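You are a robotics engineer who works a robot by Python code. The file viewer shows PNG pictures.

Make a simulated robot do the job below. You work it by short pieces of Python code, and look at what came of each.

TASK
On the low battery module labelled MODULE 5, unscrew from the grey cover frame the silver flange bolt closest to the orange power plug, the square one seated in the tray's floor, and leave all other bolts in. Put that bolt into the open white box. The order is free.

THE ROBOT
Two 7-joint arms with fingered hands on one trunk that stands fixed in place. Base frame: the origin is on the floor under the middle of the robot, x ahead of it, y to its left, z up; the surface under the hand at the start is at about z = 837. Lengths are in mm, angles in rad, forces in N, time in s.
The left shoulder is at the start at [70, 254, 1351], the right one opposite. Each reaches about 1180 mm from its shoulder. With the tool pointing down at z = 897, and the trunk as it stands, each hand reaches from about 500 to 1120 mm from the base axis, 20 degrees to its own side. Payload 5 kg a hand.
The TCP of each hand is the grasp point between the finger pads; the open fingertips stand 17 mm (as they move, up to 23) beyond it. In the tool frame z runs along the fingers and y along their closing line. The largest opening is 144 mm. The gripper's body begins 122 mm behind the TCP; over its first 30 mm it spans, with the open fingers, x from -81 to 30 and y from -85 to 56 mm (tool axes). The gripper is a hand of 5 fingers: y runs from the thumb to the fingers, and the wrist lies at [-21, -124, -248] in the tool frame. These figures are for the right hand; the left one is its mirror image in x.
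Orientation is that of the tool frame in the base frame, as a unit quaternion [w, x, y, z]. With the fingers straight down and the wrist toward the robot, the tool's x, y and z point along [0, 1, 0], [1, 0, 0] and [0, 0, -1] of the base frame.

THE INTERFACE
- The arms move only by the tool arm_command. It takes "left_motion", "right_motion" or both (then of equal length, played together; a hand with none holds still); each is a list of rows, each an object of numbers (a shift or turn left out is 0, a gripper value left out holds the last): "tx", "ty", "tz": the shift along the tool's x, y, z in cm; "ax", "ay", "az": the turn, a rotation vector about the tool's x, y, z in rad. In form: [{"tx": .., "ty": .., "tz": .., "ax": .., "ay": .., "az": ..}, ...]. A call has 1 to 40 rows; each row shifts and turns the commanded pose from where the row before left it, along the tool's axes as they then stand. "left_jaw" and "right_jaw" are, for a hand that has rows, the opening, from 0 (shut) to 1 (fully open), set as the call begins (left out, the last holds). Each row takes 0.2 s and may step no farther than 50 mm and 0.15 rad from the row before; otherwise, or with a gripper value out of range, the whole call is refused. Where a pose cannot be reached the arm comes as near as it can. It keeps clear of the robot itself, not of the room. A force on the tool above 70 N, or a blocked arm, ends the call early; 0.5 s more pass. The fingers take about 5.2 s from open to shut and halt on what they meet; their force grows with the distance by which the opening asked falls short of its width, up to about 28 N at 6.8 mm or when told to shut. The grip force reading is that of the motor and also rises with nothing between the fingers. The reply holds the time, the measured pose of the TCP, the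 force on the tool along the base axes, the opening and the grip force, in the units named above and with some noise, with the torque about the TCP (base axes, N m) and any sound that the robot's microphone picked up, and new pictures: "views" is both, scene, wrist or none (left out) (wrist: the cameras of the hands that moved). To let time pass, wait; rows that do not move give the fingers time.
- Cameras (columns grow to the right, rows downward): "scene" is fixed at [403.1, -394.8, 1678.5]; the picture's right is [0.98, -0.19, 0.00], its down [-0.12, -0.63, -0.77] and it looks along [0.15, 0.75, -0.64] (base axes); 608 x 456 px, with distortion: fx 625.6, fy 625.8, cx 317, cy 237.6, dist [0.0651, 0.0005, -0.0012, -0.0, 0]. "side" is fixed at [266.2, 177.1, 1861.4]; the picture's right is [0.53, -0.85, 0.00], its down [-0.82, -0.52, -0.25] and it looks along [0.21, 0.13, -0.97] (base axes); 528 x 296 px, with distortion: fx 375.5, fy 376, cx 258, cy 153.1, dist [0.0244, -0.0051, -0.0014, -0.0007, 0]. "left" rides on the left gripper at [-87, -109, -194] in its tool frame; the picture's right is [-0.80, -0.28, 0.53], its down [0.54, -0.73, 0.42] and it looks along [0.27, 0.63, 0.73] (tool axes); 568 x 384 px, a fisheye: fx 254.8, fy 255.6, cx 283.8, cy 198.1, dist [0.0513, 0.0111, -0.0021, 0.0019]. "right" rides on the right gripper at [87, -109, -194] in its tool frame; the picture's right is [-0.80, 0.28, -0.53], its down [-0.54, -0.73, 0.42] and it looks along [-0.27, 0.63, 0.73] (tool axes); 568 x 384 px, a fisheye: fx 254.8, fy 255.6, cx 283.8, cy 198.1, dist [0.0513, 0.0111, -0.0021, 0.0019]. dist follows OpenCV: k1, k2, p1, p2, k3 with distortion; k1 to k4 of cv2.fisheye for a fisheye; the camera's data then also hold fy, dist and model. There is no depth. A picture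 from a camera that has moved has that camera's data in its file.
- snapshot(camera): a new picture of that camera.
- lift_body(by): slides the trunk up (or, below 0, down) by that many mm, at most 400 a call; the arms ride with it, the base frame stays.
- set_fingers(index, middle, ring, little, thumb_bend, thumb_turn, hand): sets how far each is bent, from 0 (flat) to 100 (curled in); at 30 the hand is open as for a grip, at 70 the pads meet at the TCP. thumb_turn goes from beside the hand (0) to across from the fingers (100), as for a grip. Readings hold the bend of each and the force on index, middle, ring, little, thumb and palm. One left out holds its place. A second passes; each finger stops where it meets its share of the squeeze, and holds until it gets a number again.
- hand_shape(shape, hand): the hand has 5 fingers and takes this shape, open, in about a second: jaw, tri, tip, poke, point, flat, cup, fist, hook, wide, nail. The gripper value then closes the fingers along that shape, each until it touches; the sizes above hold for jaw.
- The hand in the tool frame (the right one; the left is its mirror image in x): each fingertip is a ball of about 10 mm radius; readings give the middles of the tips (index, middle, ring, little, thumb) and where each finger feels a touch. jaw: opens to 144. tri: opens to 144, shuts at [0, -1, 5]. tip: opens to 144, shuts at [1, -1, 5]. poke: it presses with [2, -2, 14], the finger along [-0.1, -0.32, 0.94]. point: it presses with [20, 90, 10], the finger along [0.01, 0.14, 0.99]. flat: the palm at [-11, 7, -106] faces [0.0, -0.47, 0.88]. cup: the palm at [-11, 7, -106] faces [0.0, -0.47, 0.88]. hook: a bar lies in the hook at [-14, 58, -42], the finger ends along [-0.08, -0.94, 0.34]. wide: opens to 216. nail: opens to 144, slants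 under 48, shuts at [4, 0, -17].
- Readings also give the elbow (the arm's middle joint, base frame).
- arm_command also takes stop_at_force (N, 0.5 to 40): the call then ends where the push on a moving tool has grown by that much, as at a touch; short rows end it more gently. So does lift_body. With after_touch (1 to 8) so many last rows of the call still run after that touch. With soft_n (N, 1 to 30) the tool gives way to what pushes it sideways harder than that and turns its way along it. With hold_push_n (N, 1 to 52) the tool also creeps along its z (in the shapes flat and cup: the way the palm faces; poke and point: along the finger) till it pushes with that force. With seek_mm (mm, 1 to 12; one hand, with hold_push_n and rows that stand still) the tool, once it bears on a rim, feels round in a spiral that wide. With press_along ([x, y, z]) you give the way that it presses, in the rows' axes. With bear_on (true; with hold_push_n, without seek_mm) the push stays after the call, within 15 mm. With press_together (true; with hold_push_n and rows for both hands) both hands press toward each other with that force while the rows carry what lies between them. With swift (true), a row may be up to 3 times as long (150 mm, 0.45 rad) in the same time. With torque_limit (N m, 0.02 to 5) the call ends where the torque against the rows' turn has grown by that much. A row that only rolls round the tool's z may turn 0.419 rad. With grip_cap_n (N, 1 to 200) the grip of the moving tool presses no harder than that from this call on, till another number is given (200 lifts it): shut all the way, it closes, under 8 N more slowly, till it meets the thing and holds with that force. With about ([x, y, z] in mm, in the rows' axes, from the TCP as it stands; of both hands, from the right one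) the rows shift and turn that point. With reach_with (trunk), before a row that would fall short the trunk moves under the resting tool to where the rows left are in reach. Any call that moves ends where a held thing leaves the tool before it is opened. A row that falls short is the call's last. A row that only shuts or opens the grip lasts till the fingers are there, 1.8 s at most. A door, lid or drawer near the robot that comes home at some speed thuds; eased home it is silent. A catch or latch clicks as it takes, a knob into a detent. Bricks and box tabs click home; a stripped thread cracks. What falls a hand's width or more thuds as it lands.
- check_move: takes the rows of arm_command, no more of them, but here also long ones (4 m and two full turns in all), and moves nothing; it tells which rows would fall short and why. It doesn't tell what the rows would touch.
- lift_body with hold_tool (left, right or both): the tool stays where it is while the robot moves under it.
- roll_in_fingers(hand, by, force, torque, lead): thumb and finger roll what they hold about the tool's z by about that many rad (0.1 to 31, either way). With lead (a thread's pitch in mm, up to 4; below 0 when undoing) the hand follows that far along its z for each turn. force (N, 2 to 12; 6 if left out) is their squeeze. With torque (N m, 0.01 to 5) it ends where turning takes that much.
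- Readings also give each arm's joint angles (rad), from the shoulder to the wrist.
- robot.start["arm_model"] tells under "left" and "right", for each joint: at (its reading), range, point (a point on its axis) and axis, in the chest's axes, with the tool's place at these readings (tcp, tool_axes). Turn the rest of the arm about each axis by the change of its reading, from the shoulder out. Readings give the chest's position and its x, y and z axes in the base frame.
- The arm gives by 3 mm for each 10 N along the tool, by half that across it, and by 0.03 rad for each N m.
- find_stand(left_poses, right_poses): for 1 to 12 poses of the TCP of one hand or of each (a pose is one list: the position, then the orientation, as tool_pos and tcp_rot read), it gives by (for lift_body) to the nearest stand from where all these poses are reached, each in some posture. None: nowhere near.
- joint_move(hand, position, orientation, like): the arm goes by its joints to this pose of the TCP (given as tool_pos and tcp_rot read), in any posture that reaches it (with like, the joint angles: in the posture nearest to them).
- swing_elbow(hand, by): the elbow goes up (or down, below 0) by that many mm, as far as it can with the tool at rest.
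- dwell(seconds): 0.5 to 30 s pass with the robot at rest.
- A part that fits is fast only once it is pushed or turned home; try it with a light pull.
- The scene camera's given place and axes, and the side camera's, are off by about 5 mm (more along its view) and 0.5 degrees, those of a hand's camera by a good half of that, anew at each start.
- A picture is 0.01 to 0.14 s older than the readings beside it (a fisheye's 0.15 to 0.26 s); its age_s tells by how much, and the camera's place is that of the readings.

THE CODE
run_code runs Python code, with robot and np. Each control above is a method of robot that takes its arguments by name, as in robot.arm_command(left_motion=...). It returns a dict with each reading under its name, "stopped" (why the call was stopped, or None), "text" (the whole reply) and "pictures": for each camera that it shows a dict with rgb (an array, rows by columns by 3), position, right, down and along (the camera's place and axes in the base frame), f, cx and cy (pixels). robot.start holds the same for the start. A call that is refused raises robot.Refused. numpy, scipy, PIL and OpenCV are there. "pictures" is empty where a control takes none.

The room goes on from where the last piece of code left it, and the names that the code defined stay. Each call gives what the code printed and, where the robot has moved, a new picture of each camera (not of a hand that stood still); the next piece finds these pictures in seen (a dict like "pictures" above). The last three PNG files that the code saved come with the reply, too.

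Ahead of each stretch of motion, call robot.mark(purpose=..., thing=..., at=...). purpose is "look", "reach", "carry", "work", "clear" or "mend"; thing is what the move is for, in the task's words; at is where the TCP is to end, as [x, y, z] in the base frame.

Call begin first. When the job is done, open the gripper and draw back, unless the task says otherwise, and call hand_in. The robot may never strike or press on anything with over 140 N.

Request:
begin()

```text
The code runs in /workdir/runs/start0.
time_s: 0.0
left_tool_pos: [501.5, 543.6, 1152.5]
left_tcp_rot: [-0.001, 0.707, 0.707, -0.001]
left_ft_force: [-0.5, -0.1, 0.6]
left_wrist_torque: [-0.04, 0.02, -0.01]
left_opening: 143.7
left_finger_force: 0.1
left_shape: jaw
left_bend: [30.0, 30.0, 30.0, 30.0, 30.0, 97.0]
left_finger forces: [0.1, 0.0, 0.0, 0.0, 0.0, 0.1]
left_fingertips: [[-8.5, 81.0, 5.1], [16.2, 82.9, 5.7], [38.6, 83.4, 0.6], [60.6, 79.8, -26.2], [0.0, -83.5, 2.4]]
left_joint angles: [-0.152, 1.005, 0.71, 2.297, 1.169, -1.698, 0.307]
left_elbow: [62.4, 663.5, 1119.0]
right_tool_pos: [862.9, -26.1, 1140.1]
right_tcp_rot: [0.0, 0.707, 0.707, -0.002]
right_ft_force: [-0.2, -0.3, 0.3]
right_wrist_torque: [-0.01, -0.03, -0.01]
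right_opening: 143.5
right_finger_force: 0.0
right_shape: jaw
right_bend: [30.0, 30.0, 30.0, 30.0, 30.0, 97.0]
right_finger forces: [0.0, 0.1, 0.1, 0.1, 0.1, 0.0]
right_fingertips: [[8.9, 81.1, 4.9], [-16.0, 82.1, 5.6], [-39.0, 83.1, 1.1], [-61.1, 80.5, -26.2], [-0.4, -82.8, 3.4]]
right_joint angles: [1.719, 0.433, -1.691, 1.543, -2.039, 1.248, -1.925]
right_elbow: [505.8, -416.7, 1408.2]
trunk travel left (down, up): [-448.0, 492.0]
chest position: [6.8, 2.8, 1350.3]
chest axes: [[1.0, 0.0004, -0.0049], [-0.0004, 1.0, -0.002], [0.0049, 0.002, 1.0]]
at 0 s; pictures: scene, right, left, side
```

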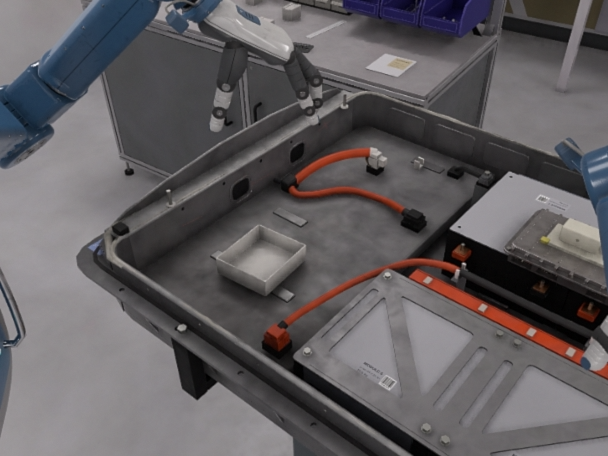

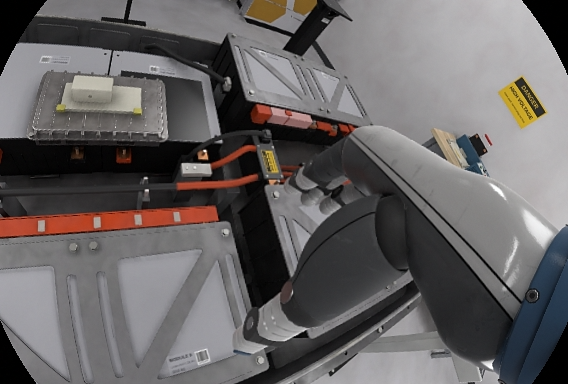

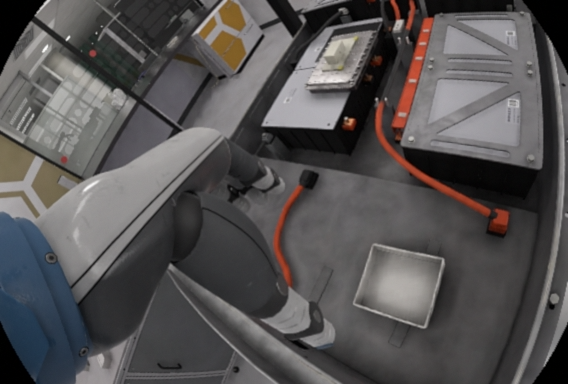

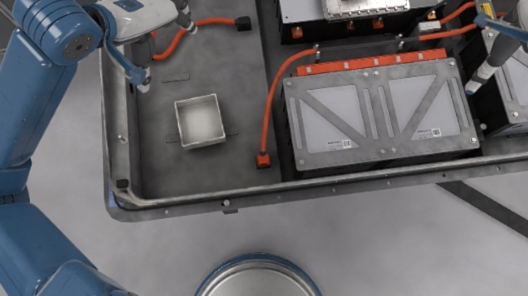

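```python
from PIL import Image
import cv2
S=robot.start
print(S.keys())
P=S['pictures']
for k,p in P.items():
    print(k,{a:(b if a!='rgb' else b.shape) for a,b in p.items()})
def crop(p,box,sc,name):
    im=Image.fromarray(p['rgb'] if isinstance(p,dict) else p).crop(box)
    im=im.resize((int(im.width*sc),int(im.height*sc)),Image.BICUBIC); im.save(name)
crop(P['scene'],(200,200,500,456),4,'a.png')
crop(P['side'],(160,30,500,200),4,'b.png')
crop(P['left'],(340,0,568,340),4,'c.png')
print(S['arm_model'])
```

```text
dict_keys(['stopped', 'text', 'time_s', 'left_tool_pos', 'left_tcp_rot', 'left_ft_force', 'left_wrist_torque', 'left_opening', 'left_finger_force', 'left_shape', 'left_bend', 'left_finger forces', 'left_fingertips', 'left_joint angles', 'left_elbow', 'right_tool_pos', 'right_tcp_rot', 'right_ft_force', 'right_wrist_torque', 'right_opening', 'right_finger_force', 'right_shape', 'right_bend', 'right_finger forces', 'right_fingertips', 'right_joint angles', 'right_elbow', 'trunk travel left (down, up)', 'chest position', 'chest axes', 'pictures', 'arm_model'])
scene {'position': array([ 403.1, -394.8, 1678.5]), 'right': array([ 0.9814, -0.1921,  0.    ]), 'down': array([-0.1231, -0.6291, -0.7675]), 'along': array([ 0.1474,  0.7532, -0.641 ]), 'f': 625.6, 'cx': 317.0, 'cy': 237.6, 'fy': 625.8, 'dist': array([ 0.0651,  0.0005, -0.0012, -0.    ,  0.    ]), 'model': 'radial', 'age_s': 0.063, 'rgb': (456, 608, 3)}
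right {'position': array([ 754.6,   61.4, 1333.9]), 'right': array([ 0.2843, -0.7954,  0.5353]), 'down': array([-0.7269, -0.5428, -0.4206]), 'along': array([ 0.6251, -0.2696, -0.7325]), 'f': 254.8, 'cx': 283.8, 'cy': 198.1, 'fy': 255.6, 'dist': array([ 0.0513,  0.0111, -0.0021,  0.0019]), 'model': 'fisheye', 'age_s': 0.231, 'rgb': (384, 568, 3)}
left {'position': array([ 392.9,  456. , 1346.7]), 'right': array([-0.2824, -0.797 , -0.5338]), 'down': array([-0.7284,  0.5403, -0.4214]), 'along': array([ 0.6243,  0.2699, -0.7331]), 'f': 254.8, 'cx': 283.8, 'cy': 198.1, 'fy': 255.6, 'dist': array([ 0.0513,  0.0111, -0.0021,  0.0019]), 'model': 'fisheye', 'age_s': 0.227, 'rgb': (384, 568, 3)}
side {'position': array([ 266.2,  177.1, 1861.4]), 'right': array([ 0.5339, -0.8456,  0.    ]), 'down': array([-0.8192, -0.5172, -0.2478]), 'along': array([ 0.2095,  0.1323, -0.9688]), 'f': 375.5, 'cx': 258.0, 'cy': 153.1, 'fy': 376.0, 'dist': array([ 0.0244, -0.0051, -0.0014, -0.0007,  0.    ]), 'model': 'radial', 'age_s': 0.084, 'rgb': (296, 528, 3)}
{'left': {'at': [-0.15272, 1.00548, 0.71035, 2.2972, 1.16972, -1.69768, 0.30648], 'range': [[-1.15192, 2.96706], [-0.40143, 2.56563], [-2.56563, 2.56563], [0.03491, 2.51327], [-2.86234, 2.86234], [-2.00713, 2.00713], [-3.00197, 3.00197]], 'point': [[63.3, 168.9, 1.1], [63.3, 251.0, 1.3], [52.3, 369.7, -72.9], [55.7, 658.9, -230.6], [166.1, 647.6, -141.1], [364.0, 559.2, 57.2], [397.4, 559.3, 13.6]], 'axis': [[0.0, -1.0, -0.002], [0.9891, 0.0003, -0.1472], [0.0788, -0.8455, 0.5281], [0.5508, -0.4046, -0.73], [-0.6735, 0.3012, -0.675], [-0.2388, -0.9529, -0.1869], [-0.6087, -0.003, 0.7934]], 'slides': [False, False, False, False, False, False, False], 'tcp': [490.4, 538.8, -190.0], 'tool_axes': [[-0.0006, 1.0, 0.0034], [1.0, 0.0005, 0.0087], [0.0087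, 0.0034, -1.0]]}, 'right': {'at': [1.71897, 0.43319, -1.6907, 1.54287, -2.03837, 1.24721, -1.92562], 'range': [[-1.15192, 2.96706], [-0.40143, 2.56563], [-2.56563, 2.56563], [0.03491, 2.51327], [-2.86234, 2.86234], [-2.00713, 2.00713], [-3.00197, 3.00197]], 'point': [[63.3, -174.5, 0.4], [63.3, -256.5, 0.2], [189.3, -315.5, 19.5], [498.3, -421.3, 62.8], [592.3, -314.1, 60.9], [725.9, -52.9, 46.5], [759.4, -52.7, 2.8]], 'axis': [[0.0, -1.0, -0.002], [0.1525, 0.002, -0.9883], [0.897, -0.42, 0.1376], [-0.1018, 0.1066, 0.9891], [0.4549, 0.8892, -0.049], [-0.7439, 0.3492, -0.5698], [0.6088, 0.0024, -0.7933]], 'slides': [False, False, False, False, False, False, False], 'tcp': [852.4, -30.8, -200.6], 'tool_axes': [[0.0, 1.0, 0.003], [1.0, 0.0, 0.0088], [0.0088, 0.003, -1.0]]}}
at 0 s; pictures: a.png, b.png, c.png
```

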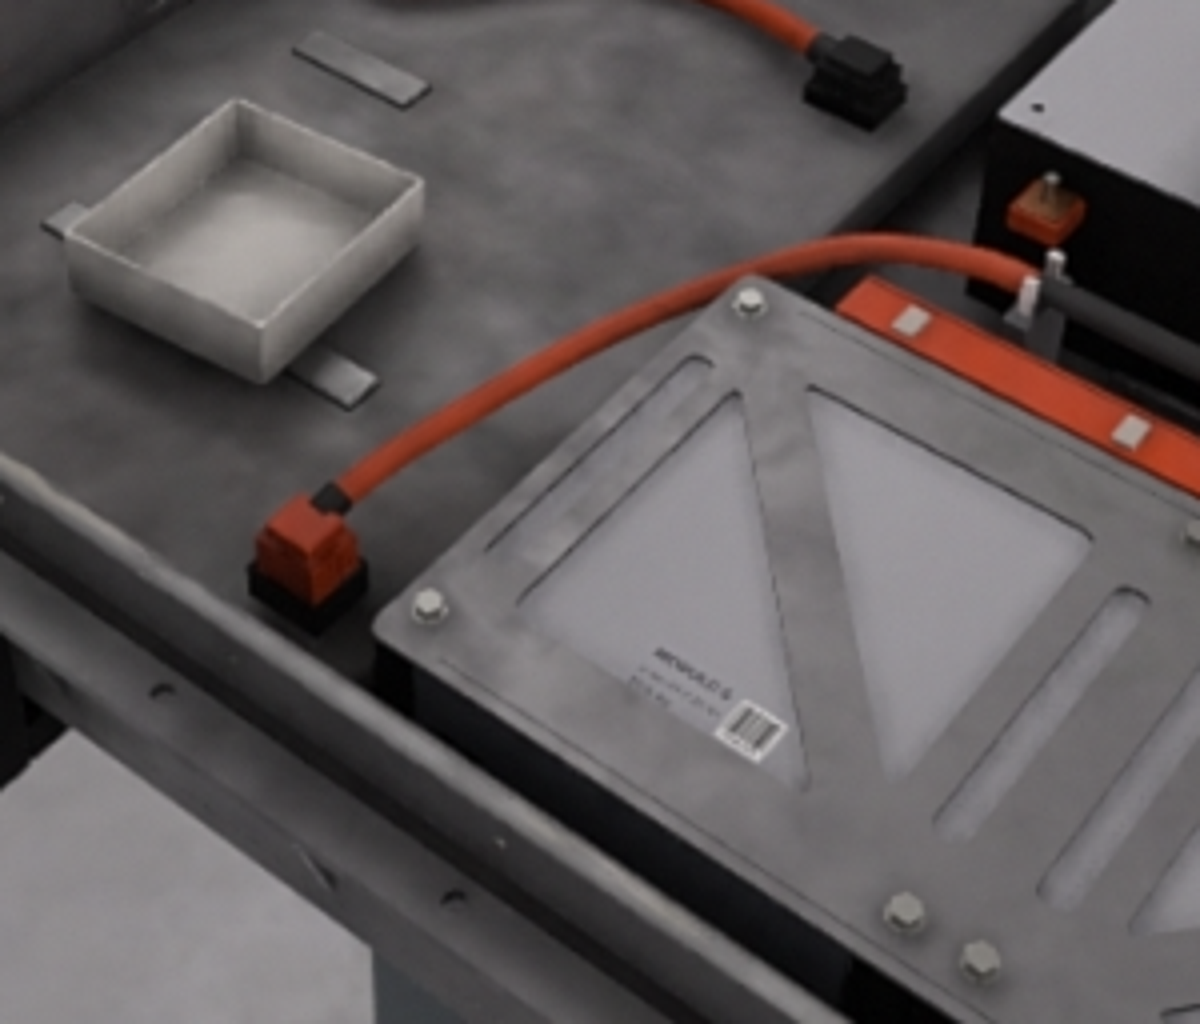

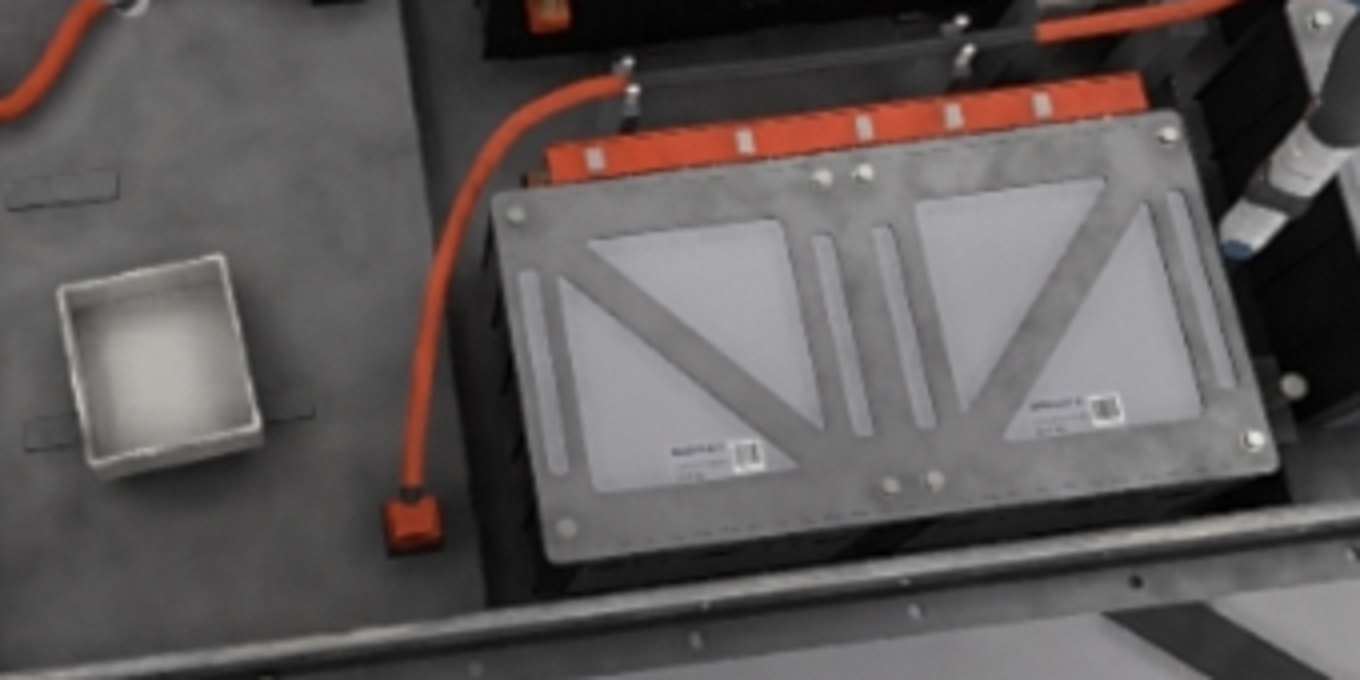

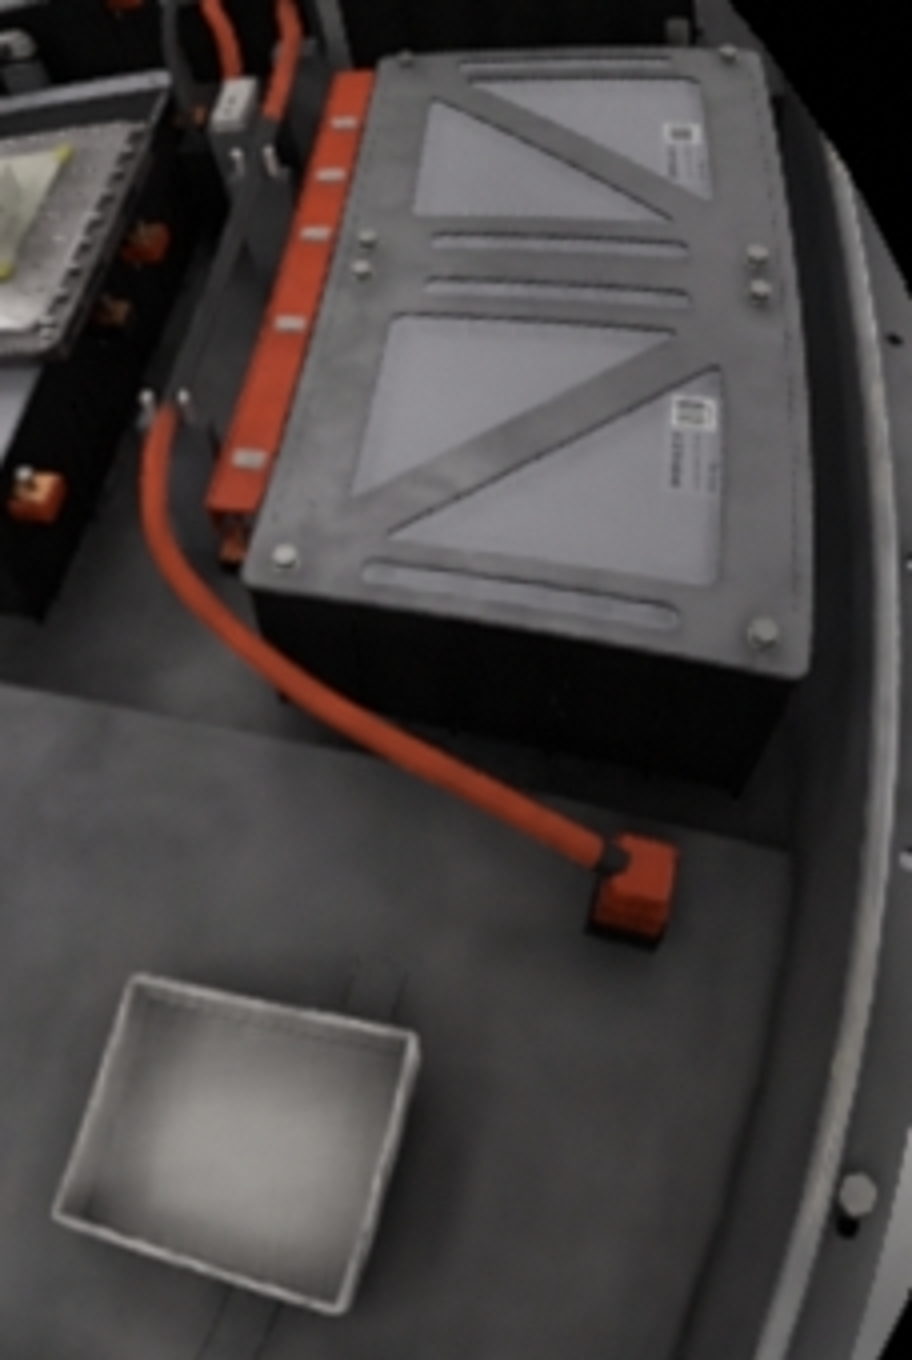

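```python
def avg(cam,n=8):
    ps=[robot.snapshot(camera=cam)['pictures'][cam] for i in range(n)]
    p=dict(ps[-1]); p['rgb']=np.clip(np.mean([q['rgb'].astype(float) for q in ps],0)+.5,0,255).astype(np.uint8)
    for k in ['position','right','down','along']:
        p[k]=np.mean([q[k] for q in ps],0)
    return p
A={c:avg(c) for c in ['scene','side','left','right']}
def crop(p,box,sc,name,interp=Image.LANCZOS,gain=1):
    a=p['rgb'] if isinstance(p,dict) else p
    a=np.clip(a.astype(float)*gain,0,255).astype(np.uint8)
    im=Image.fromarray(a).crop(box)
    im=im.resize((int(im.width*sc),int(im.height*sc)),interp); im.save(name)
crop(A['scene'],(290,335,410,405),10,'a.png',gain=1.3)
crop(A['right'],(150,320,290,384),8,'b.png')
crop(A['scene'],(500,160,608,240),10,'c.png')
```

```text
at 0 s; pictures: a.png, b.png, c.png
```

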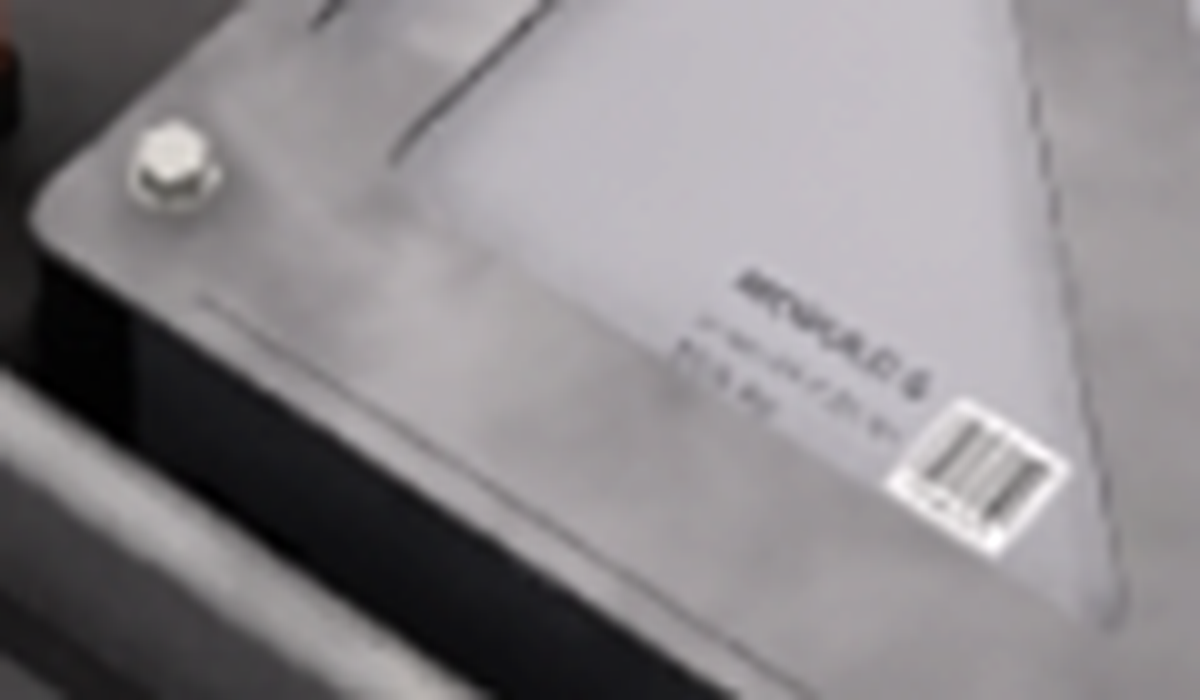

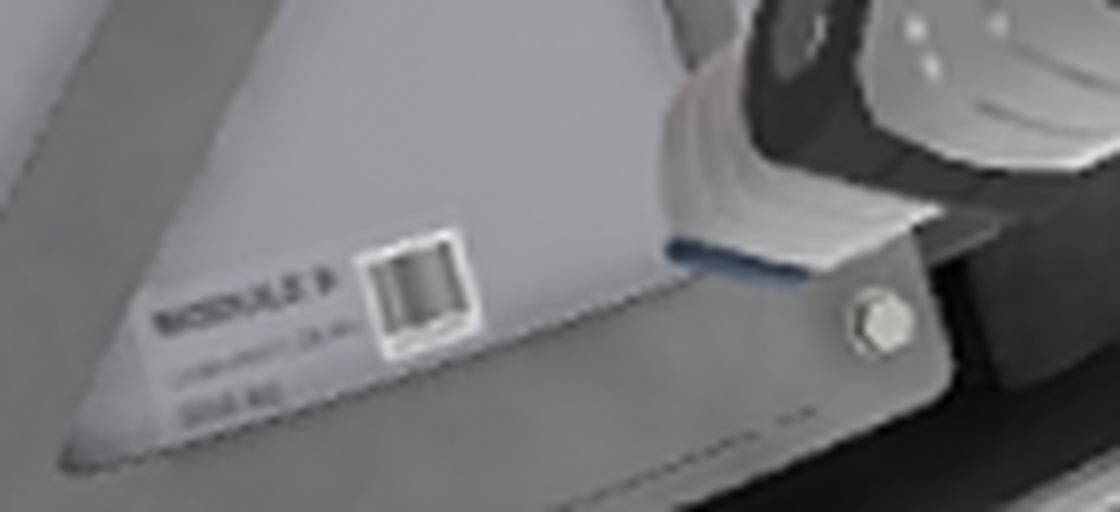

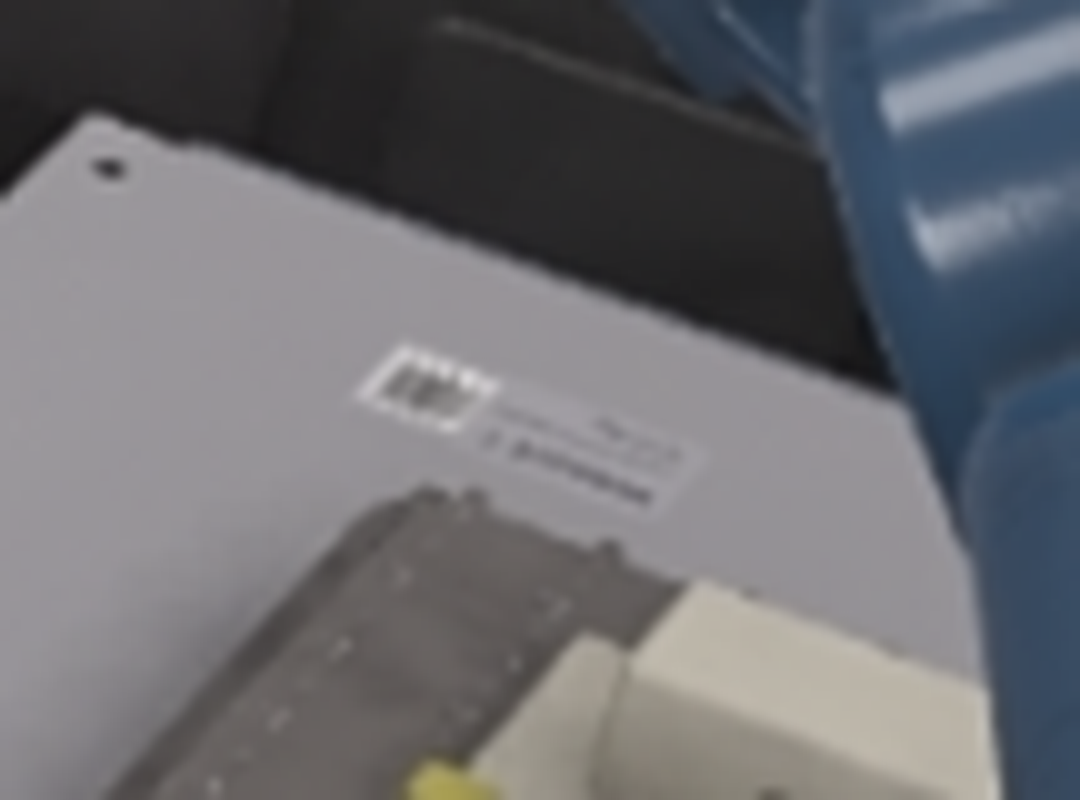

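```python
from PIL import ImageDraw
def tiles(items,name,r=10,sc=14,cols=5):
    W=2*r*sc
    rows=(len(items)+cols-1)//cols
    out=Image.new('RGB',(W*cols,W*rows))
    for i,(p,u,v,lab) in enumerate(items):
        u0,v0=int(round(u))-r,int(round(v))-r
        im=Image.fromarray(p['rgb']).crop((u0,v0,u0+2*r,v0+2*r)).resize((W,W),Image.BICUBIC)
        d=ImageDraw.Draw(im)
        x,y=(u-u0+.5)*sc,(v-v0+.5)*sc
        d.line([x-5,y,x+5,y],fill='red'); d.line([x,y-5,x,y+5],fill='red')
        d.text((3,3),f"{lab} {u:.1f},{v:.1f}",fill='yellow')
        out.paste(im,((i%cols)*W,(i//cols)*W))
    out.save(name)
obs={
'scene':{'A':(306.6,350.0),'B':(386.9,274.3),'C':(425.8,427.0),'D':(444.6,439.0),'E':(499,332.5),'F':(517,341)},
'side':{'A':(301.3,161.3),'B':(288.6,83.2),'C':(382.4,151.0),'D':(393.3,149.7),'E':(365.2,74),'F':(375.3,72.8),'G':(473,139.2),'H':(451.3,63.3)},
'left':{'A':(530.5,157.5),'B':(410.7,138.2),'C':(529.5,71.3),'D':(529,62.7),'E':(429.8,66.3),'F':(431.2,58.7),'G':(521.7,12.7),'H':(441,14)},
'right':{'E':(73,247),'F':(93.5,246),'G':(260.2,360),'H':(225.5,231.5)},
}
items=[(A[c],*uv,c+' '+k) for c in obs for k,uv in obs[c].items()]
tiles(items[:14],'a.png');tiles(items[14:],'b.png')
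```

```text
at 0 s; pictures: a.png, b.png
```

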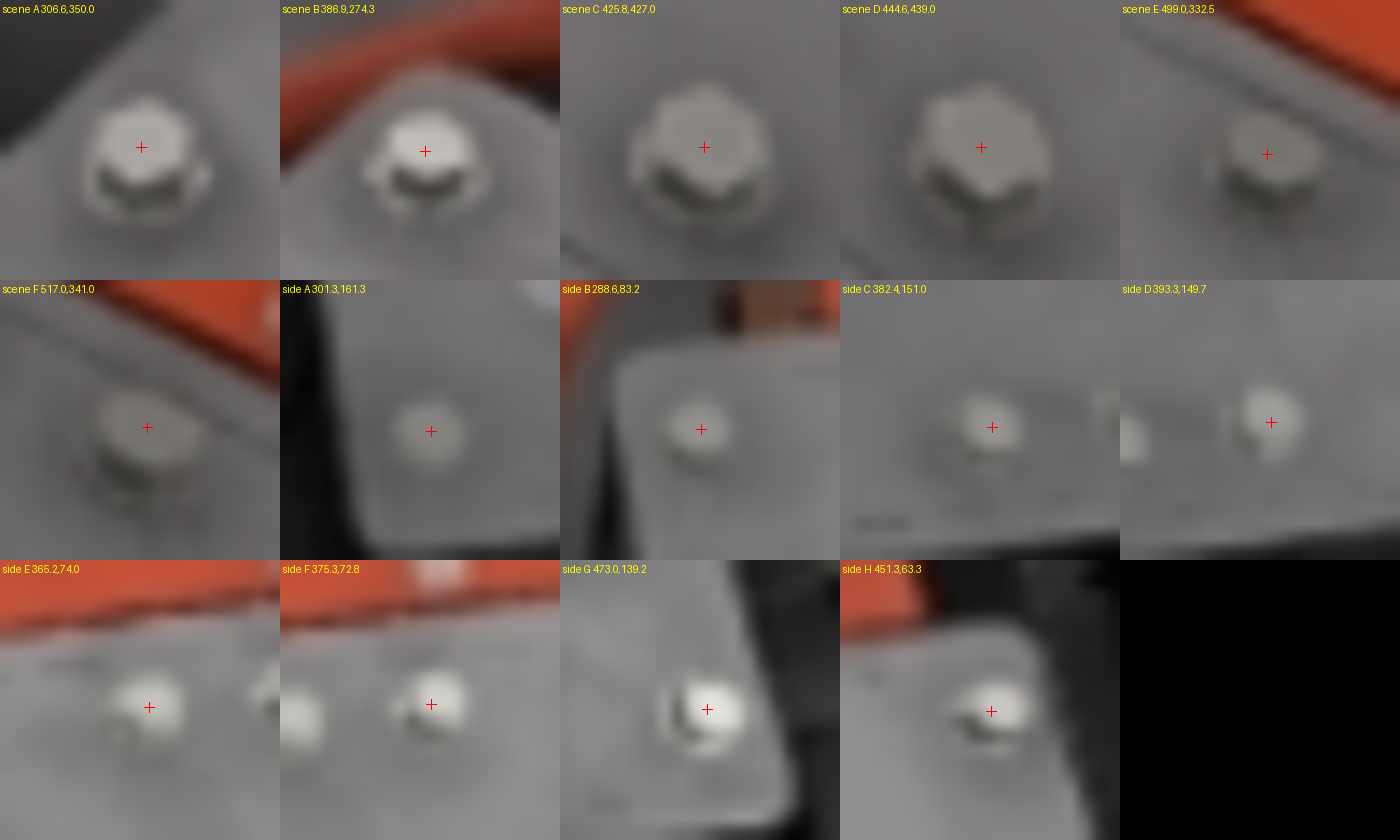

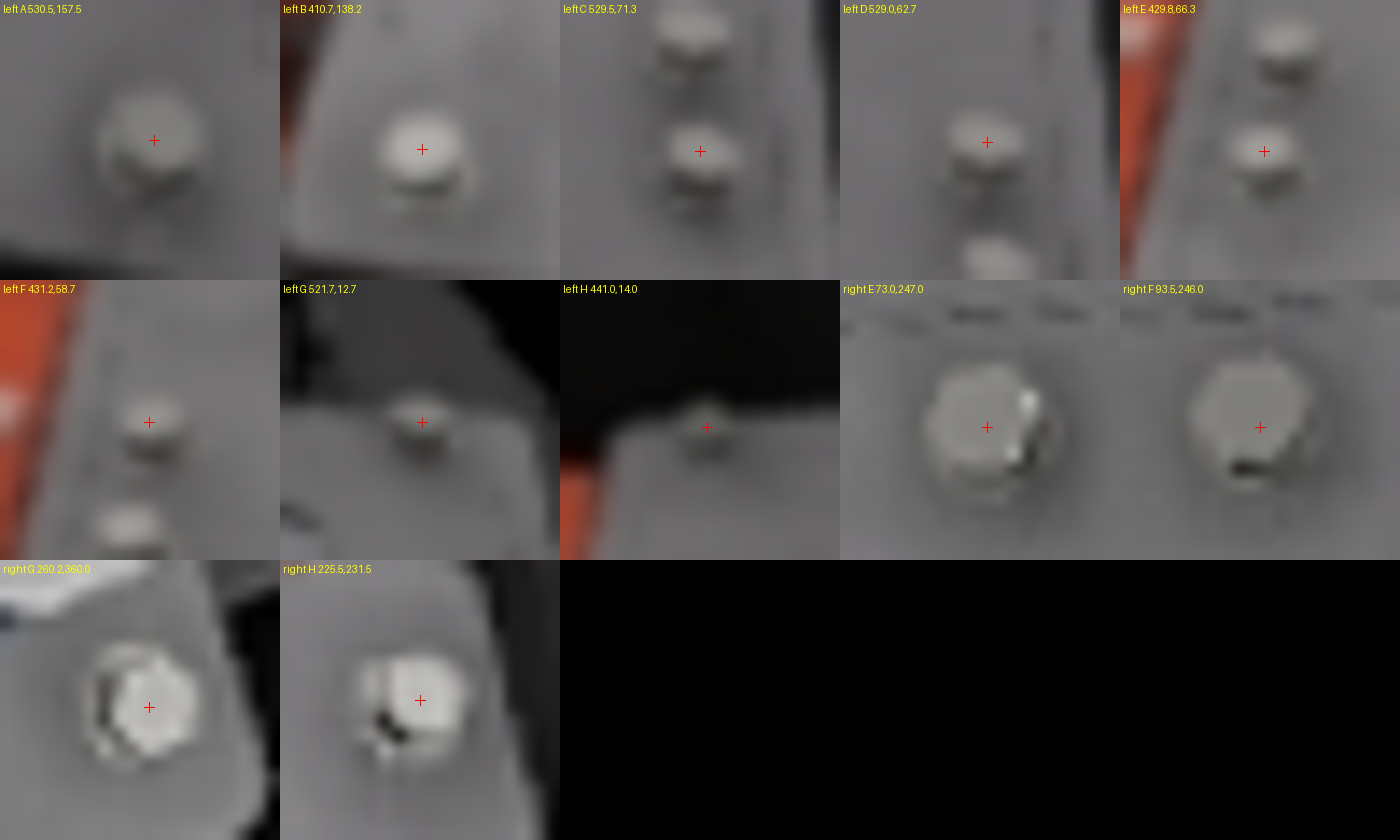

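```python
from scipy.spatial.transform import Rotation as Rot
from scipy.optimize import least_squares
def camR(p):
    R=np.array([p['right'],p['down'],p['along']]).T
    U,_,Vt=np.linalg.svd(R); return U@Vt
def projc(p,Xc):
    Xc=np.atleast_2d(Xc); d=p['dist']
    if p['model']=='fisheye':
        r=np.hypot(Xc[:,0],Xc[:,1]); th=np.arctan2(r,Xc[:,2])
        td=th*(1+d[0]*th**2+d[1]*th**4+d[2]*th**6+d[3]*th**8)
        x=Xc[:,0]/r*td;y=Xc[:,1]/r*td
    else:
        a=Xc[:,0]/Xc[:,2];b=Xc[:,1]/Xc[:,2];r2=a*a+b*b
        k=1+d[0]*r2+d[1]*r2**2+d[4]*r2**3
        x=a*k+2*d[2]*a*b+d[3]*(r2+2*a*a); y=b*k+d[2]*(r2+2*b*b)+2*d[3]*a*b
    return np.stack([p['f']*x+p['cx'],p['fy']*y+p['cy']],1)
def proj(p,X,c=np.zeros(6)):
    R=camR(p); t=p['position']+R@c[:3]; R=R@Rot.from_rotvec(c[3:]).as_matrix()
    return projc(p,(np.atleast_2d(X)-t)@R)
def ray(p,uv,c=np.zeros(6)):
    K=np.array([[p['f'],0,p['cx']],[0,p['fy'],p['cy']],[0,0,1]])
    pt=np.array(uv,float).reshape(1,1,2)
    n=(cv2.fisheye.undistortPoints(pt,K,np.array(p['dist'])) if p['model']=='fisheye' else cv2.undistortPoints(pt,K,np.array(p['dist']))).ravel()
    R=camR(p); t=p['position']+R@c[:3]; R=R@Rot.from_rotvec(c[3:]).as_matrix()
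    d=R@np.array([n[0],n[1],1]); return t,d/np.linalg.norm(d)
def onz(p,uv,z,c=np.zeros(6)):
    t,d=ray(p,uv,c); return t+d*(z-t[2])/d[2]
obs={
'scene':{'A':(306.7,349.7),'B':(387.1,274.0),'C':(426.0,426.6),'D':(444.7,438.6),'E':(499.4,332.2),'F':(517.1,340.9),
  'b1':(258.8,224.9),'b2':(305.2,244.2),'b3':(265,280.6),'b4':(216.6,257.8)},
'side':{'A':(301.3,161.3),'B':(288.5,83.0),'C':(382.4,150.8),'D':(393.4,149.3),'E':(365.4,73.7),'F':(375.7,72.4),'G':(473.5,139.0),'H':(451.8,62.9),
  'b1':(174.0,102.0),'b2':(214.8,93.4),'b3':(225.0,137.4),'b4':(182.9,146.5)},
'left':{'A':(530.6,156.9),'B':(410.8,137.9),'C':(529.7,71.2),'D':(528.9,62.4),'E':(429.7,66.1),'F':(431.4,58.4),'G':(521.7,12.3),'H':(440.9,13.5),
  'b1':(353.3,303.3),'b2':(373.2,243.8),'b3':(443.6,258.7),'b4':(425.3,327.0)},
'right':{'E':(72.3,246.3),'F':(92.7,244.9),'G':(260.6,359.9),'H':(225.9,230.9)},
}
items=[(A[c],*uv,c+' '+k) for c in obs for k,uv in obs[c].items() if k[0]=='b']
tiles(items,'a.png',cols=4)
names=sorted({k for c in obs for k in obs[c]})
cams=list(obs)
def tri(rs):
    M=sum(np.eye(3)-np.outer(d,d) for t,d in rs); b=sum((np.eye(3)-np.outer(d,d))@t for t,d in rs); return np.linalg.solve(M,b)
X0={k:tri([ray(A[c],obs[c][k]) for c in cams if k in obs[c]]) for k in names}
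for k in names: print(k,X0[k].round(1))
def res(x):
    C=x[:24].reshape(4,6); X=dict(zip(names,x[24:].reshape(-1,3))); r=[]
    for i,c in enumerate(cams):
        s=1 if c in('scene','side') else .55
        r+=list(C[i]/(s*np.array([3,3,5,.005,.005,.005])))
        for k,uv in obs[c].items(): r+=list((proj(A[c],X[k],C[i])[0]-uv)/(.5 if k[0]=='b' else .25))
    zs=np.array([X[k][2] for k in 'ABCDEFGH']); r+=list((zs-zs.mean())/.5)
    zs=np.array([X[k][2] for k in names if k[0]=='b']); r+=list((zs-zs.mean())/1.5)
    return np.array(r)
sol=least_squares(res,np.r_[np.zeros(24),np.concatenate([X0[k] for k in names])])
C=dict(zip(cams,sol.x[:24].reshape(4,6))); X=dict(zip(names,sol.x[24:].reshape(-1,3)))
sd=np.sqrt(np.diag(np.linalg.inv(sol.jac.T@sol.jac)))
print(sol.cost,{c:v.round(4) for c,v in C.items()})
for i,k in enumerate(names): print(k,X[k].round(1),sd[24+3*i:27+3*i].round(1))
```

```text
A [504.3 198.2 962.6]
B [663.3 330.7 965.1]
C [633.6  42.8 961.8]
D [651.3  21.6 961.8]
E [794.4 176.5 962.1]
F [812.2 155.2 962.1]
G [ 780.4 -134.3  960.6]
H [ 9.412e+02 -9.000e-01  9.618e+02]
b1 [476.2 571.1 909.2]
b2 [553.7 491.6 913.6]
b3 [465.8 402.  916.9]
b4 [387.3 479.7 915.6]
19.098591850541943 {'scene': array([2.5861e+00, 6.9770e-01, 2.0681e+00, 1.1000e-03, 1.1000e-03,
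       2.4000e-03]), 'side': array([ 1.4591e+00, -1.2766e+00,  5.2179e+00,  4.0000e-03,  5.7000e-03,
        2.5000e-03]), 'left': array([-1.2170e+00,  8.9160e-01, -4.0614e+00,  1.1000e-03,  5.0000e-04,
       -3.0000e-04]), 'right': array([ 2.9490e-01,  8.7020e-01,  1.4276e+00, -3.0000e-04, -1.0000e-04,
       -1.8000e-03])}
A [506.9 196.1 964.9] [1.5 1.3 2.5]
B [667.  328.3 965.2] [1.7 1.4 2.5]
C [635.3  40.5 964.9] [1.6 1.5 2.5]
D [652.9  19.4 964.9] [1.6 1.6 2.5]
E [795.7 173.8 964.9] [2.  1.4 2.5]
F [813.3 152.4 965.1] [2.  1.4 2.5]
G [ 780.6 -134.9  964.9] [2.  2.1 2.5]
H [941.7  -2.9 965. ] [2.5 1.7 2.6]
b1 [479.4 567.4 913.3] [1.8 2.2 3.5]
b2 [557.2 489.6 914.3] [1.8 1.9 3.3]
b3 [469.4 400.9 917. ] [1.6 1.6 3.2]
b4 [390.9 478.  917. ] [1.7 1.8 3.3]
at 0 s; pictures: a.png
```

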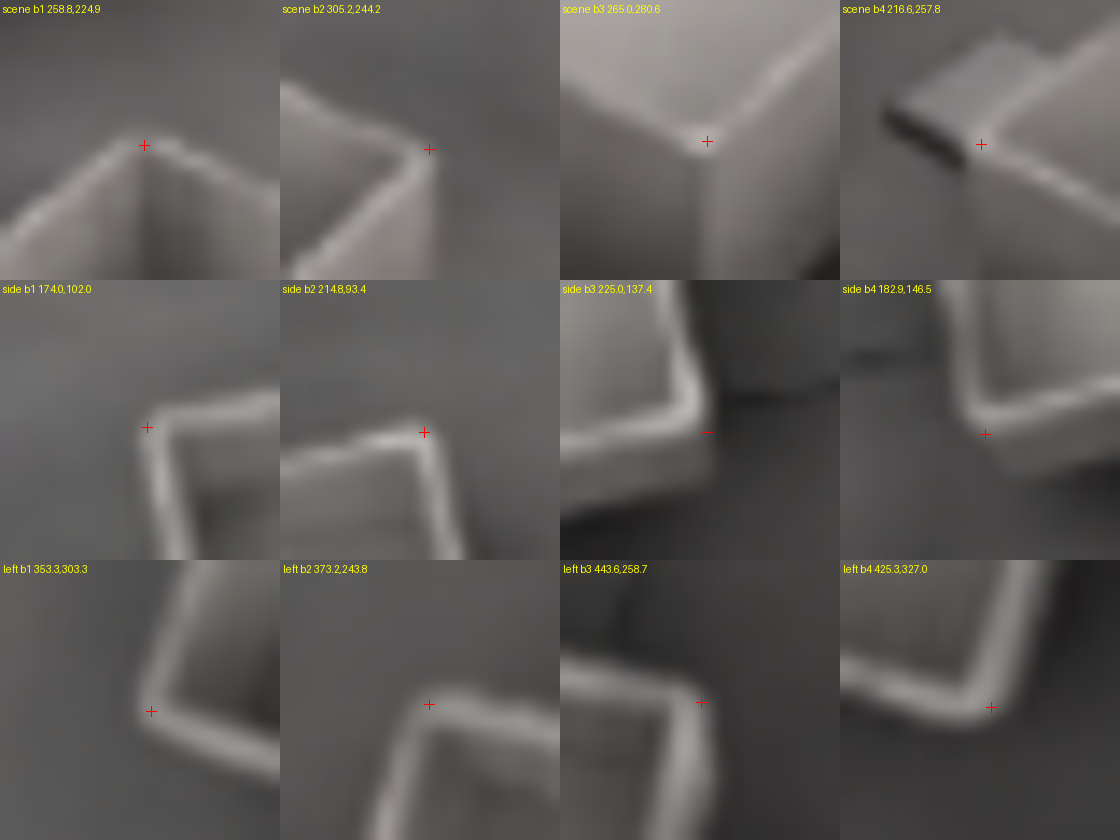

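```python
obs['scene'].update({'b1':(258.8,225.1),'b2':(304.9,244.9),'b3':(264.6,280.7),'b4':(216.4,257.8)})
obs['side'].update({'b1':(174.3,101.4),'b2':(214.9,93.4),'b3':(223.8,136.0),'b4':(182.2,145.6)})
obs['left'].update({'b1':(353.1,303.3),'b2':(372.6,243.9),'b3':(443.3,258.7),'b4':(424.8,327.6)})
sol=least_squares(res,sol.x)
C=dict(zip(cams,sol.x[:24].reshape(4,6))); X=dict(zip(names,sol.x[24:].reshape(-1,3)))
print(sol.cost,{c:v.round(4) for c,v in C.items()})
for i,k in enumerate(names): print(k,X[k].round(1))
plug=tri([ray(A['scene'],(276,330.5),C['scene']),ray(A['side'],(262.7,158.7),C['side']),ray(A['left'],(500.5,216),C['left'])]); print('plug',plug, {k:round(np.linalg.norm(X[k]-plug)) for k in 'ABCDEFGH'})
print('rim stud',tri([ray(A['scene'],(181,327.5),C['scene']),ray(A['side'],(226,203),C['side']),ray(A['left'],(553.7,298.3),C['left'])]))
# box bottom corner
for z in (865,870,875,880): print(z,proj(A['scene'],[*X['b3'][:2],z],C['scene']))
r=robot.snapshot(camera='left'); print(r.keys()); print(r['text'])
def q2R(q): return Rot.from_quat([q[1],q[2],q[3],q[0]])
def R2q(R): q=R.as_quat(); return [q[3],q[0],q[1],q[2]]
Rdown=Rot.from_matrix(np.array([[0,1,0],[1,0,0],[0,0,-1.]]).T)
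def Ryaw(deg): return Rot.from_euler('z',deg,degrees=True)*Rdown
def rows_from(poses):
    rows=[]
    for (p0,R0),(p1,R1) in zip(poses[:-1],poses[1:]):
        t=R0.inv().apply(np.array(p1)-np.array(p0))/10; a=(R0.inv()*R1).as_rotvec()
        rows.append(dict(tx=float(t[0]),ty=float(t[1]),tz=float(t[2]),ax=float(a[0]),ay=float(a[1]),az=float(a[2])))
    return rows
p0=np.array(S['left_tool_pos']);R0=q2R(S['left_tcp_rot'])
for yaw in (0,-23,-40,-83):
    rr=robot.check_move(left_motion=rows_from([(p0,R0),([507,200,1010],Ryaw(yaw)),([507,200,945],Ryaw(yaw)),([507,200,1030],Ryaw(yaw)),([474,484,1000],Ryaw(yaw)),([474,484,890],Ryaw(yaw))]))
    print(yaw,rr['text'])
```

```text
17.04542472963804 {'scene': array([2.6003e+00, 1.5036e+00, 2.5137e+00, 2.5000e-03, 1.3000e-03,
       3.3000e-03]), 'side': array([ 1.3993e+00, -8.4290e-01,  5.5527e+00,  4.1000e-03,  6.0000e-03,
        1.3000e-03]), 'left': array([-1.4380e+00,  7.8960e-01, -4.0299e+00,  1.5000e-03,  1.0000e-03,
       -4.0000e-04]), 'right': array([ 3.2900e-01,  8.0300e-01,  1.0985e+00, -2.0000e-04, -2.0000e-04,
       -2.1000e-03])}
A [506.9 196.1 965.5]
B [666.9 328.3 965.8]
C [635.2  40.6 965.5]
D [652.7  19.6 965.5]
E [795.5 173.8 965.5]
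F [813.1 152.4 965.7]
G [ 780.5 -134.7  965.6]
H [941.3  -2.7 965.7]
b1 [479.9 567.4 913.8]
b2 [557.4 490.  914. ]
b3 [469.5 402.  917.6]
b4 [390.9 479.3 917.4]
plug [472.52672705 283.84941833 918.83627571] {'A': 105, 'B': 205, 'C': 296, 'D': 323, 'E': 344, 'F': 368, 'G': 522, 'H': 551}
rim stud [326.3181913  299.05521767 940.82626107]
865 [[266.21582819 302.28386362]]
870 [[266.06854159 300.32561225]]
875 [[265.92035976 298.35639554]]
880 [[265.77127396 296.37611345]]
dict_keys(['stopped', 'text', 'taken', 'pictures'])
taken
0 left hand would fall short: row 1, 2, 3, 4 (row 1: joint 4 at its end (1 is at the shoulder); short by 205.0 mm and 0.0 rad; another posture of the arm reaches the last pose; with reach_with the robot looks for a place from which the rows are in reach)
left fingertips at the last pose, as now bent (base frame): [[555.0, 474.0, 887.0], [556.0, 499.0, 886.0], [557.0, 522.0, 892.0], [554.0, 544.0, 918.0], [391.0, 483.0, 888.0]]
-23 left hand would fall short: row 1, 3, 4 (row 1: joint 4 at its end (1 is at the shoulder); short by 140.0 mm and 0.157 rad; another posture of the arm reaches the last pose; with reach_with the robot looks for a place from which the rows are in reach)
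left fingertips at the last pose, as now bent (base frame): [[545.0, 443.0, 887.0], [555.0, 466.0, 886.0], [565.0, 486.0, 892.0], [571.0, 508.0, 918.0], [397.0, 515.0, 888.0]]
-40 every row is in reach
left fingertips at the last pose, as now bent (base frame): [[530.0, 424.0, 887.0], [547.0, 442.0, 886.0], [562.0, 459.0, 892.0], [574.0, 478.0, 918.0], [410.0, 536.0, 888.0]]
-83 every row is in reach
left fingertips at the last pose, as now bent (base frame): [[475.0, 401.0, 887.0], [500.0, 403.0, 886.0], [523.0, 405.0, 892.0], [544.0, 411.0, 918.0], [464.0, 565.0, 889.0]]
at 0 s; pictures: scene, side
```

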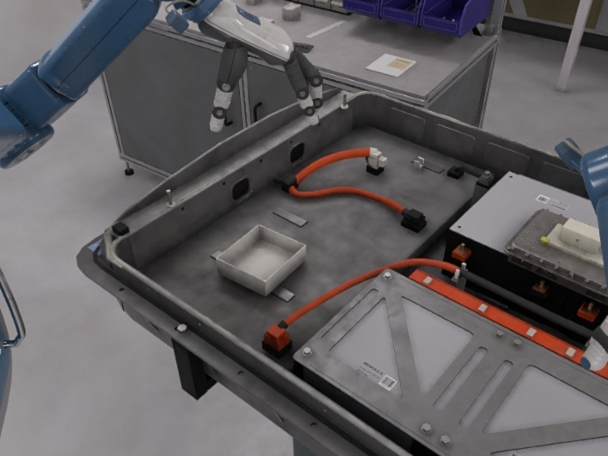

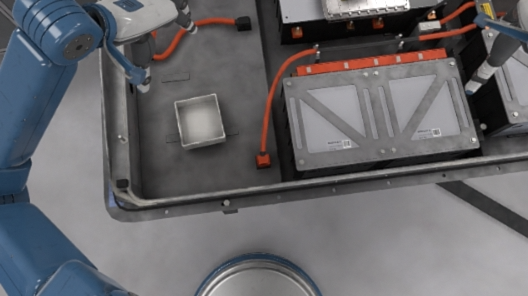

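```python
def path(pa,Ra,pb,Rb,n,via=None):
    pa=np.array(pa,float);pb=np.array(pb,float); rv=(Ra.inv()*Rb).as_rotvec(); out=[]
    for i in range(n+1):
        u=i/n; s=u*u*(3-2*u)
        if via is None: p=pa+(pb-pa)*s
        else:
            pts=[pa]+[np.array(v,float) for v in via]+[pb]
            while len(pts)>1: pts=[a+(b-a)*s for a,b in zip(pts[:-1],pts[1:])]
            p=pts[0]
        out.append((p,Ra*Rot.from_rotvec(rv*s)))
    return out
def pose(r): return np.array(r['left_tool_pos']),q2R(r['left_tcp_rot'])
def show(r):
    print('\n'.join(l for l in r['text'].split('\n') if not l.startswith(('right','chest axes','trunk'))))
Rg=Ryaw(-83)
pin=np.array([-4,0,-17.])
hov=X['A']-Rg.apply([-4,0,0]); hov[2]=1015
rows=rows_from(path(p0,R0,hov,Rg,16,via=[[508,260,1130]]))
ck=robot.check_move(left_motion=rows+rows_from([(hov,Rg),(hov-[0,0,70],Rg),(hov-[0,0,70],Ryaw(-45)),(hov-[0,0,70],Ryaw(-110))])); print(ck['text'])
robot.mark(purpose='reach',thing='silver flange bolt closest to the orange power plug',at=[float(hov[0]),float(hov[1]),952.])
r=robot.hand_shape(shape='nail',hand='left'); show(r)
r=robot.arm_command(left_motion=rows,left_jaw=26/144); show(r)
r1=r
H1={c:avg(c) for c in ['scene','side','left']}
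print(proj(H1['left'],X['A'],C['left']))
crop(H1['left'],(180,100,460,340),4,'a.png')
crop(H1['scene'],(230,220,400,390),6,'b.png')
```

```text
every row is in reach
left fingertips at the last pose, as now bent (base frame): [[475.0, 123.0, 942.0], [498.0, 113.0, 941.0], [519.0, 104.0, 947.0], [541.0, 100.0, 973.0], [539.0, 274.0, 944.0]]
time_s: 0.9
left_tool_pos: [501.6, 543.2, 1152.9]
left_tcp_rot: [-0.001, 0.707, 0.707, -0.001]
left_ft_force: [0.1, -0.8, -0.5]
left_wrist_torque: [0.02, 0.01, -0.04]
left_opening: 140.1
left_finger_force: 0.1
left_shape: nail
left_bend: [32.0, 90.0, 94.0, 92.0, 31.0, 97.0]
left_finger forces: [0.1, 0.0, 0.0, 0.0, 0.1, 0.0]
left_fingertips: [[-1.0, 75.5, 5.8], [13.6, -4.5, -60.0], [37.7, -9.8, -76.2], [52.5, -13.1, -79.0], [0.0, -83.5, 2.4]]
left_joint angles: [-0.152, 1.007, 0.709, 2.297, 1.169, -1.698, 0.309]
left_elbow: [61.5, 657.7, 1115.3]
chest position: [6.5, 2.7, 1350.3]
time_s: 5.2
left_tool_pos: [511.0, 196.0, 1017.0]
left_tcp_rot: [0.0, 0.998, 0.063, 0.0]
left_ft_force: [0.1, -0.5, 0.2]
left_wrist_torque: [0.02, 0.0, 0.0]
left_opening: 26.2
left_finger_force: 0.2
left_shape: nail
left_bend: [72.0, 93.0, 95.0, 96.0, 48.0, 100.0]
left_finger forces: [0.1, 0.1, 0.1, 0.0, 0.0, 0.0]
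left_fingertips: [[-3.9, 24.3, -15.6], [13.1, -5.6, -66.7], [35.6, -9.8, -79.4], [52.1, -12.4, -87.0], [-2.3, -23.8, -18.1]]
left_joint angles: [0.45, 0.864, -0.414, 2.253, 1.456, -1.492, -0.497]
left_elbow: [233.2, 600.8, 1082.8]
left joints allow a turn about the tool's z of: [3.142, -0.873]
chest position: [8.1, 1.7, 1350.7]
[[314.6899277  261.54643792]]
at 5 s; pictures: scene, left, side, a.png, b.png
```

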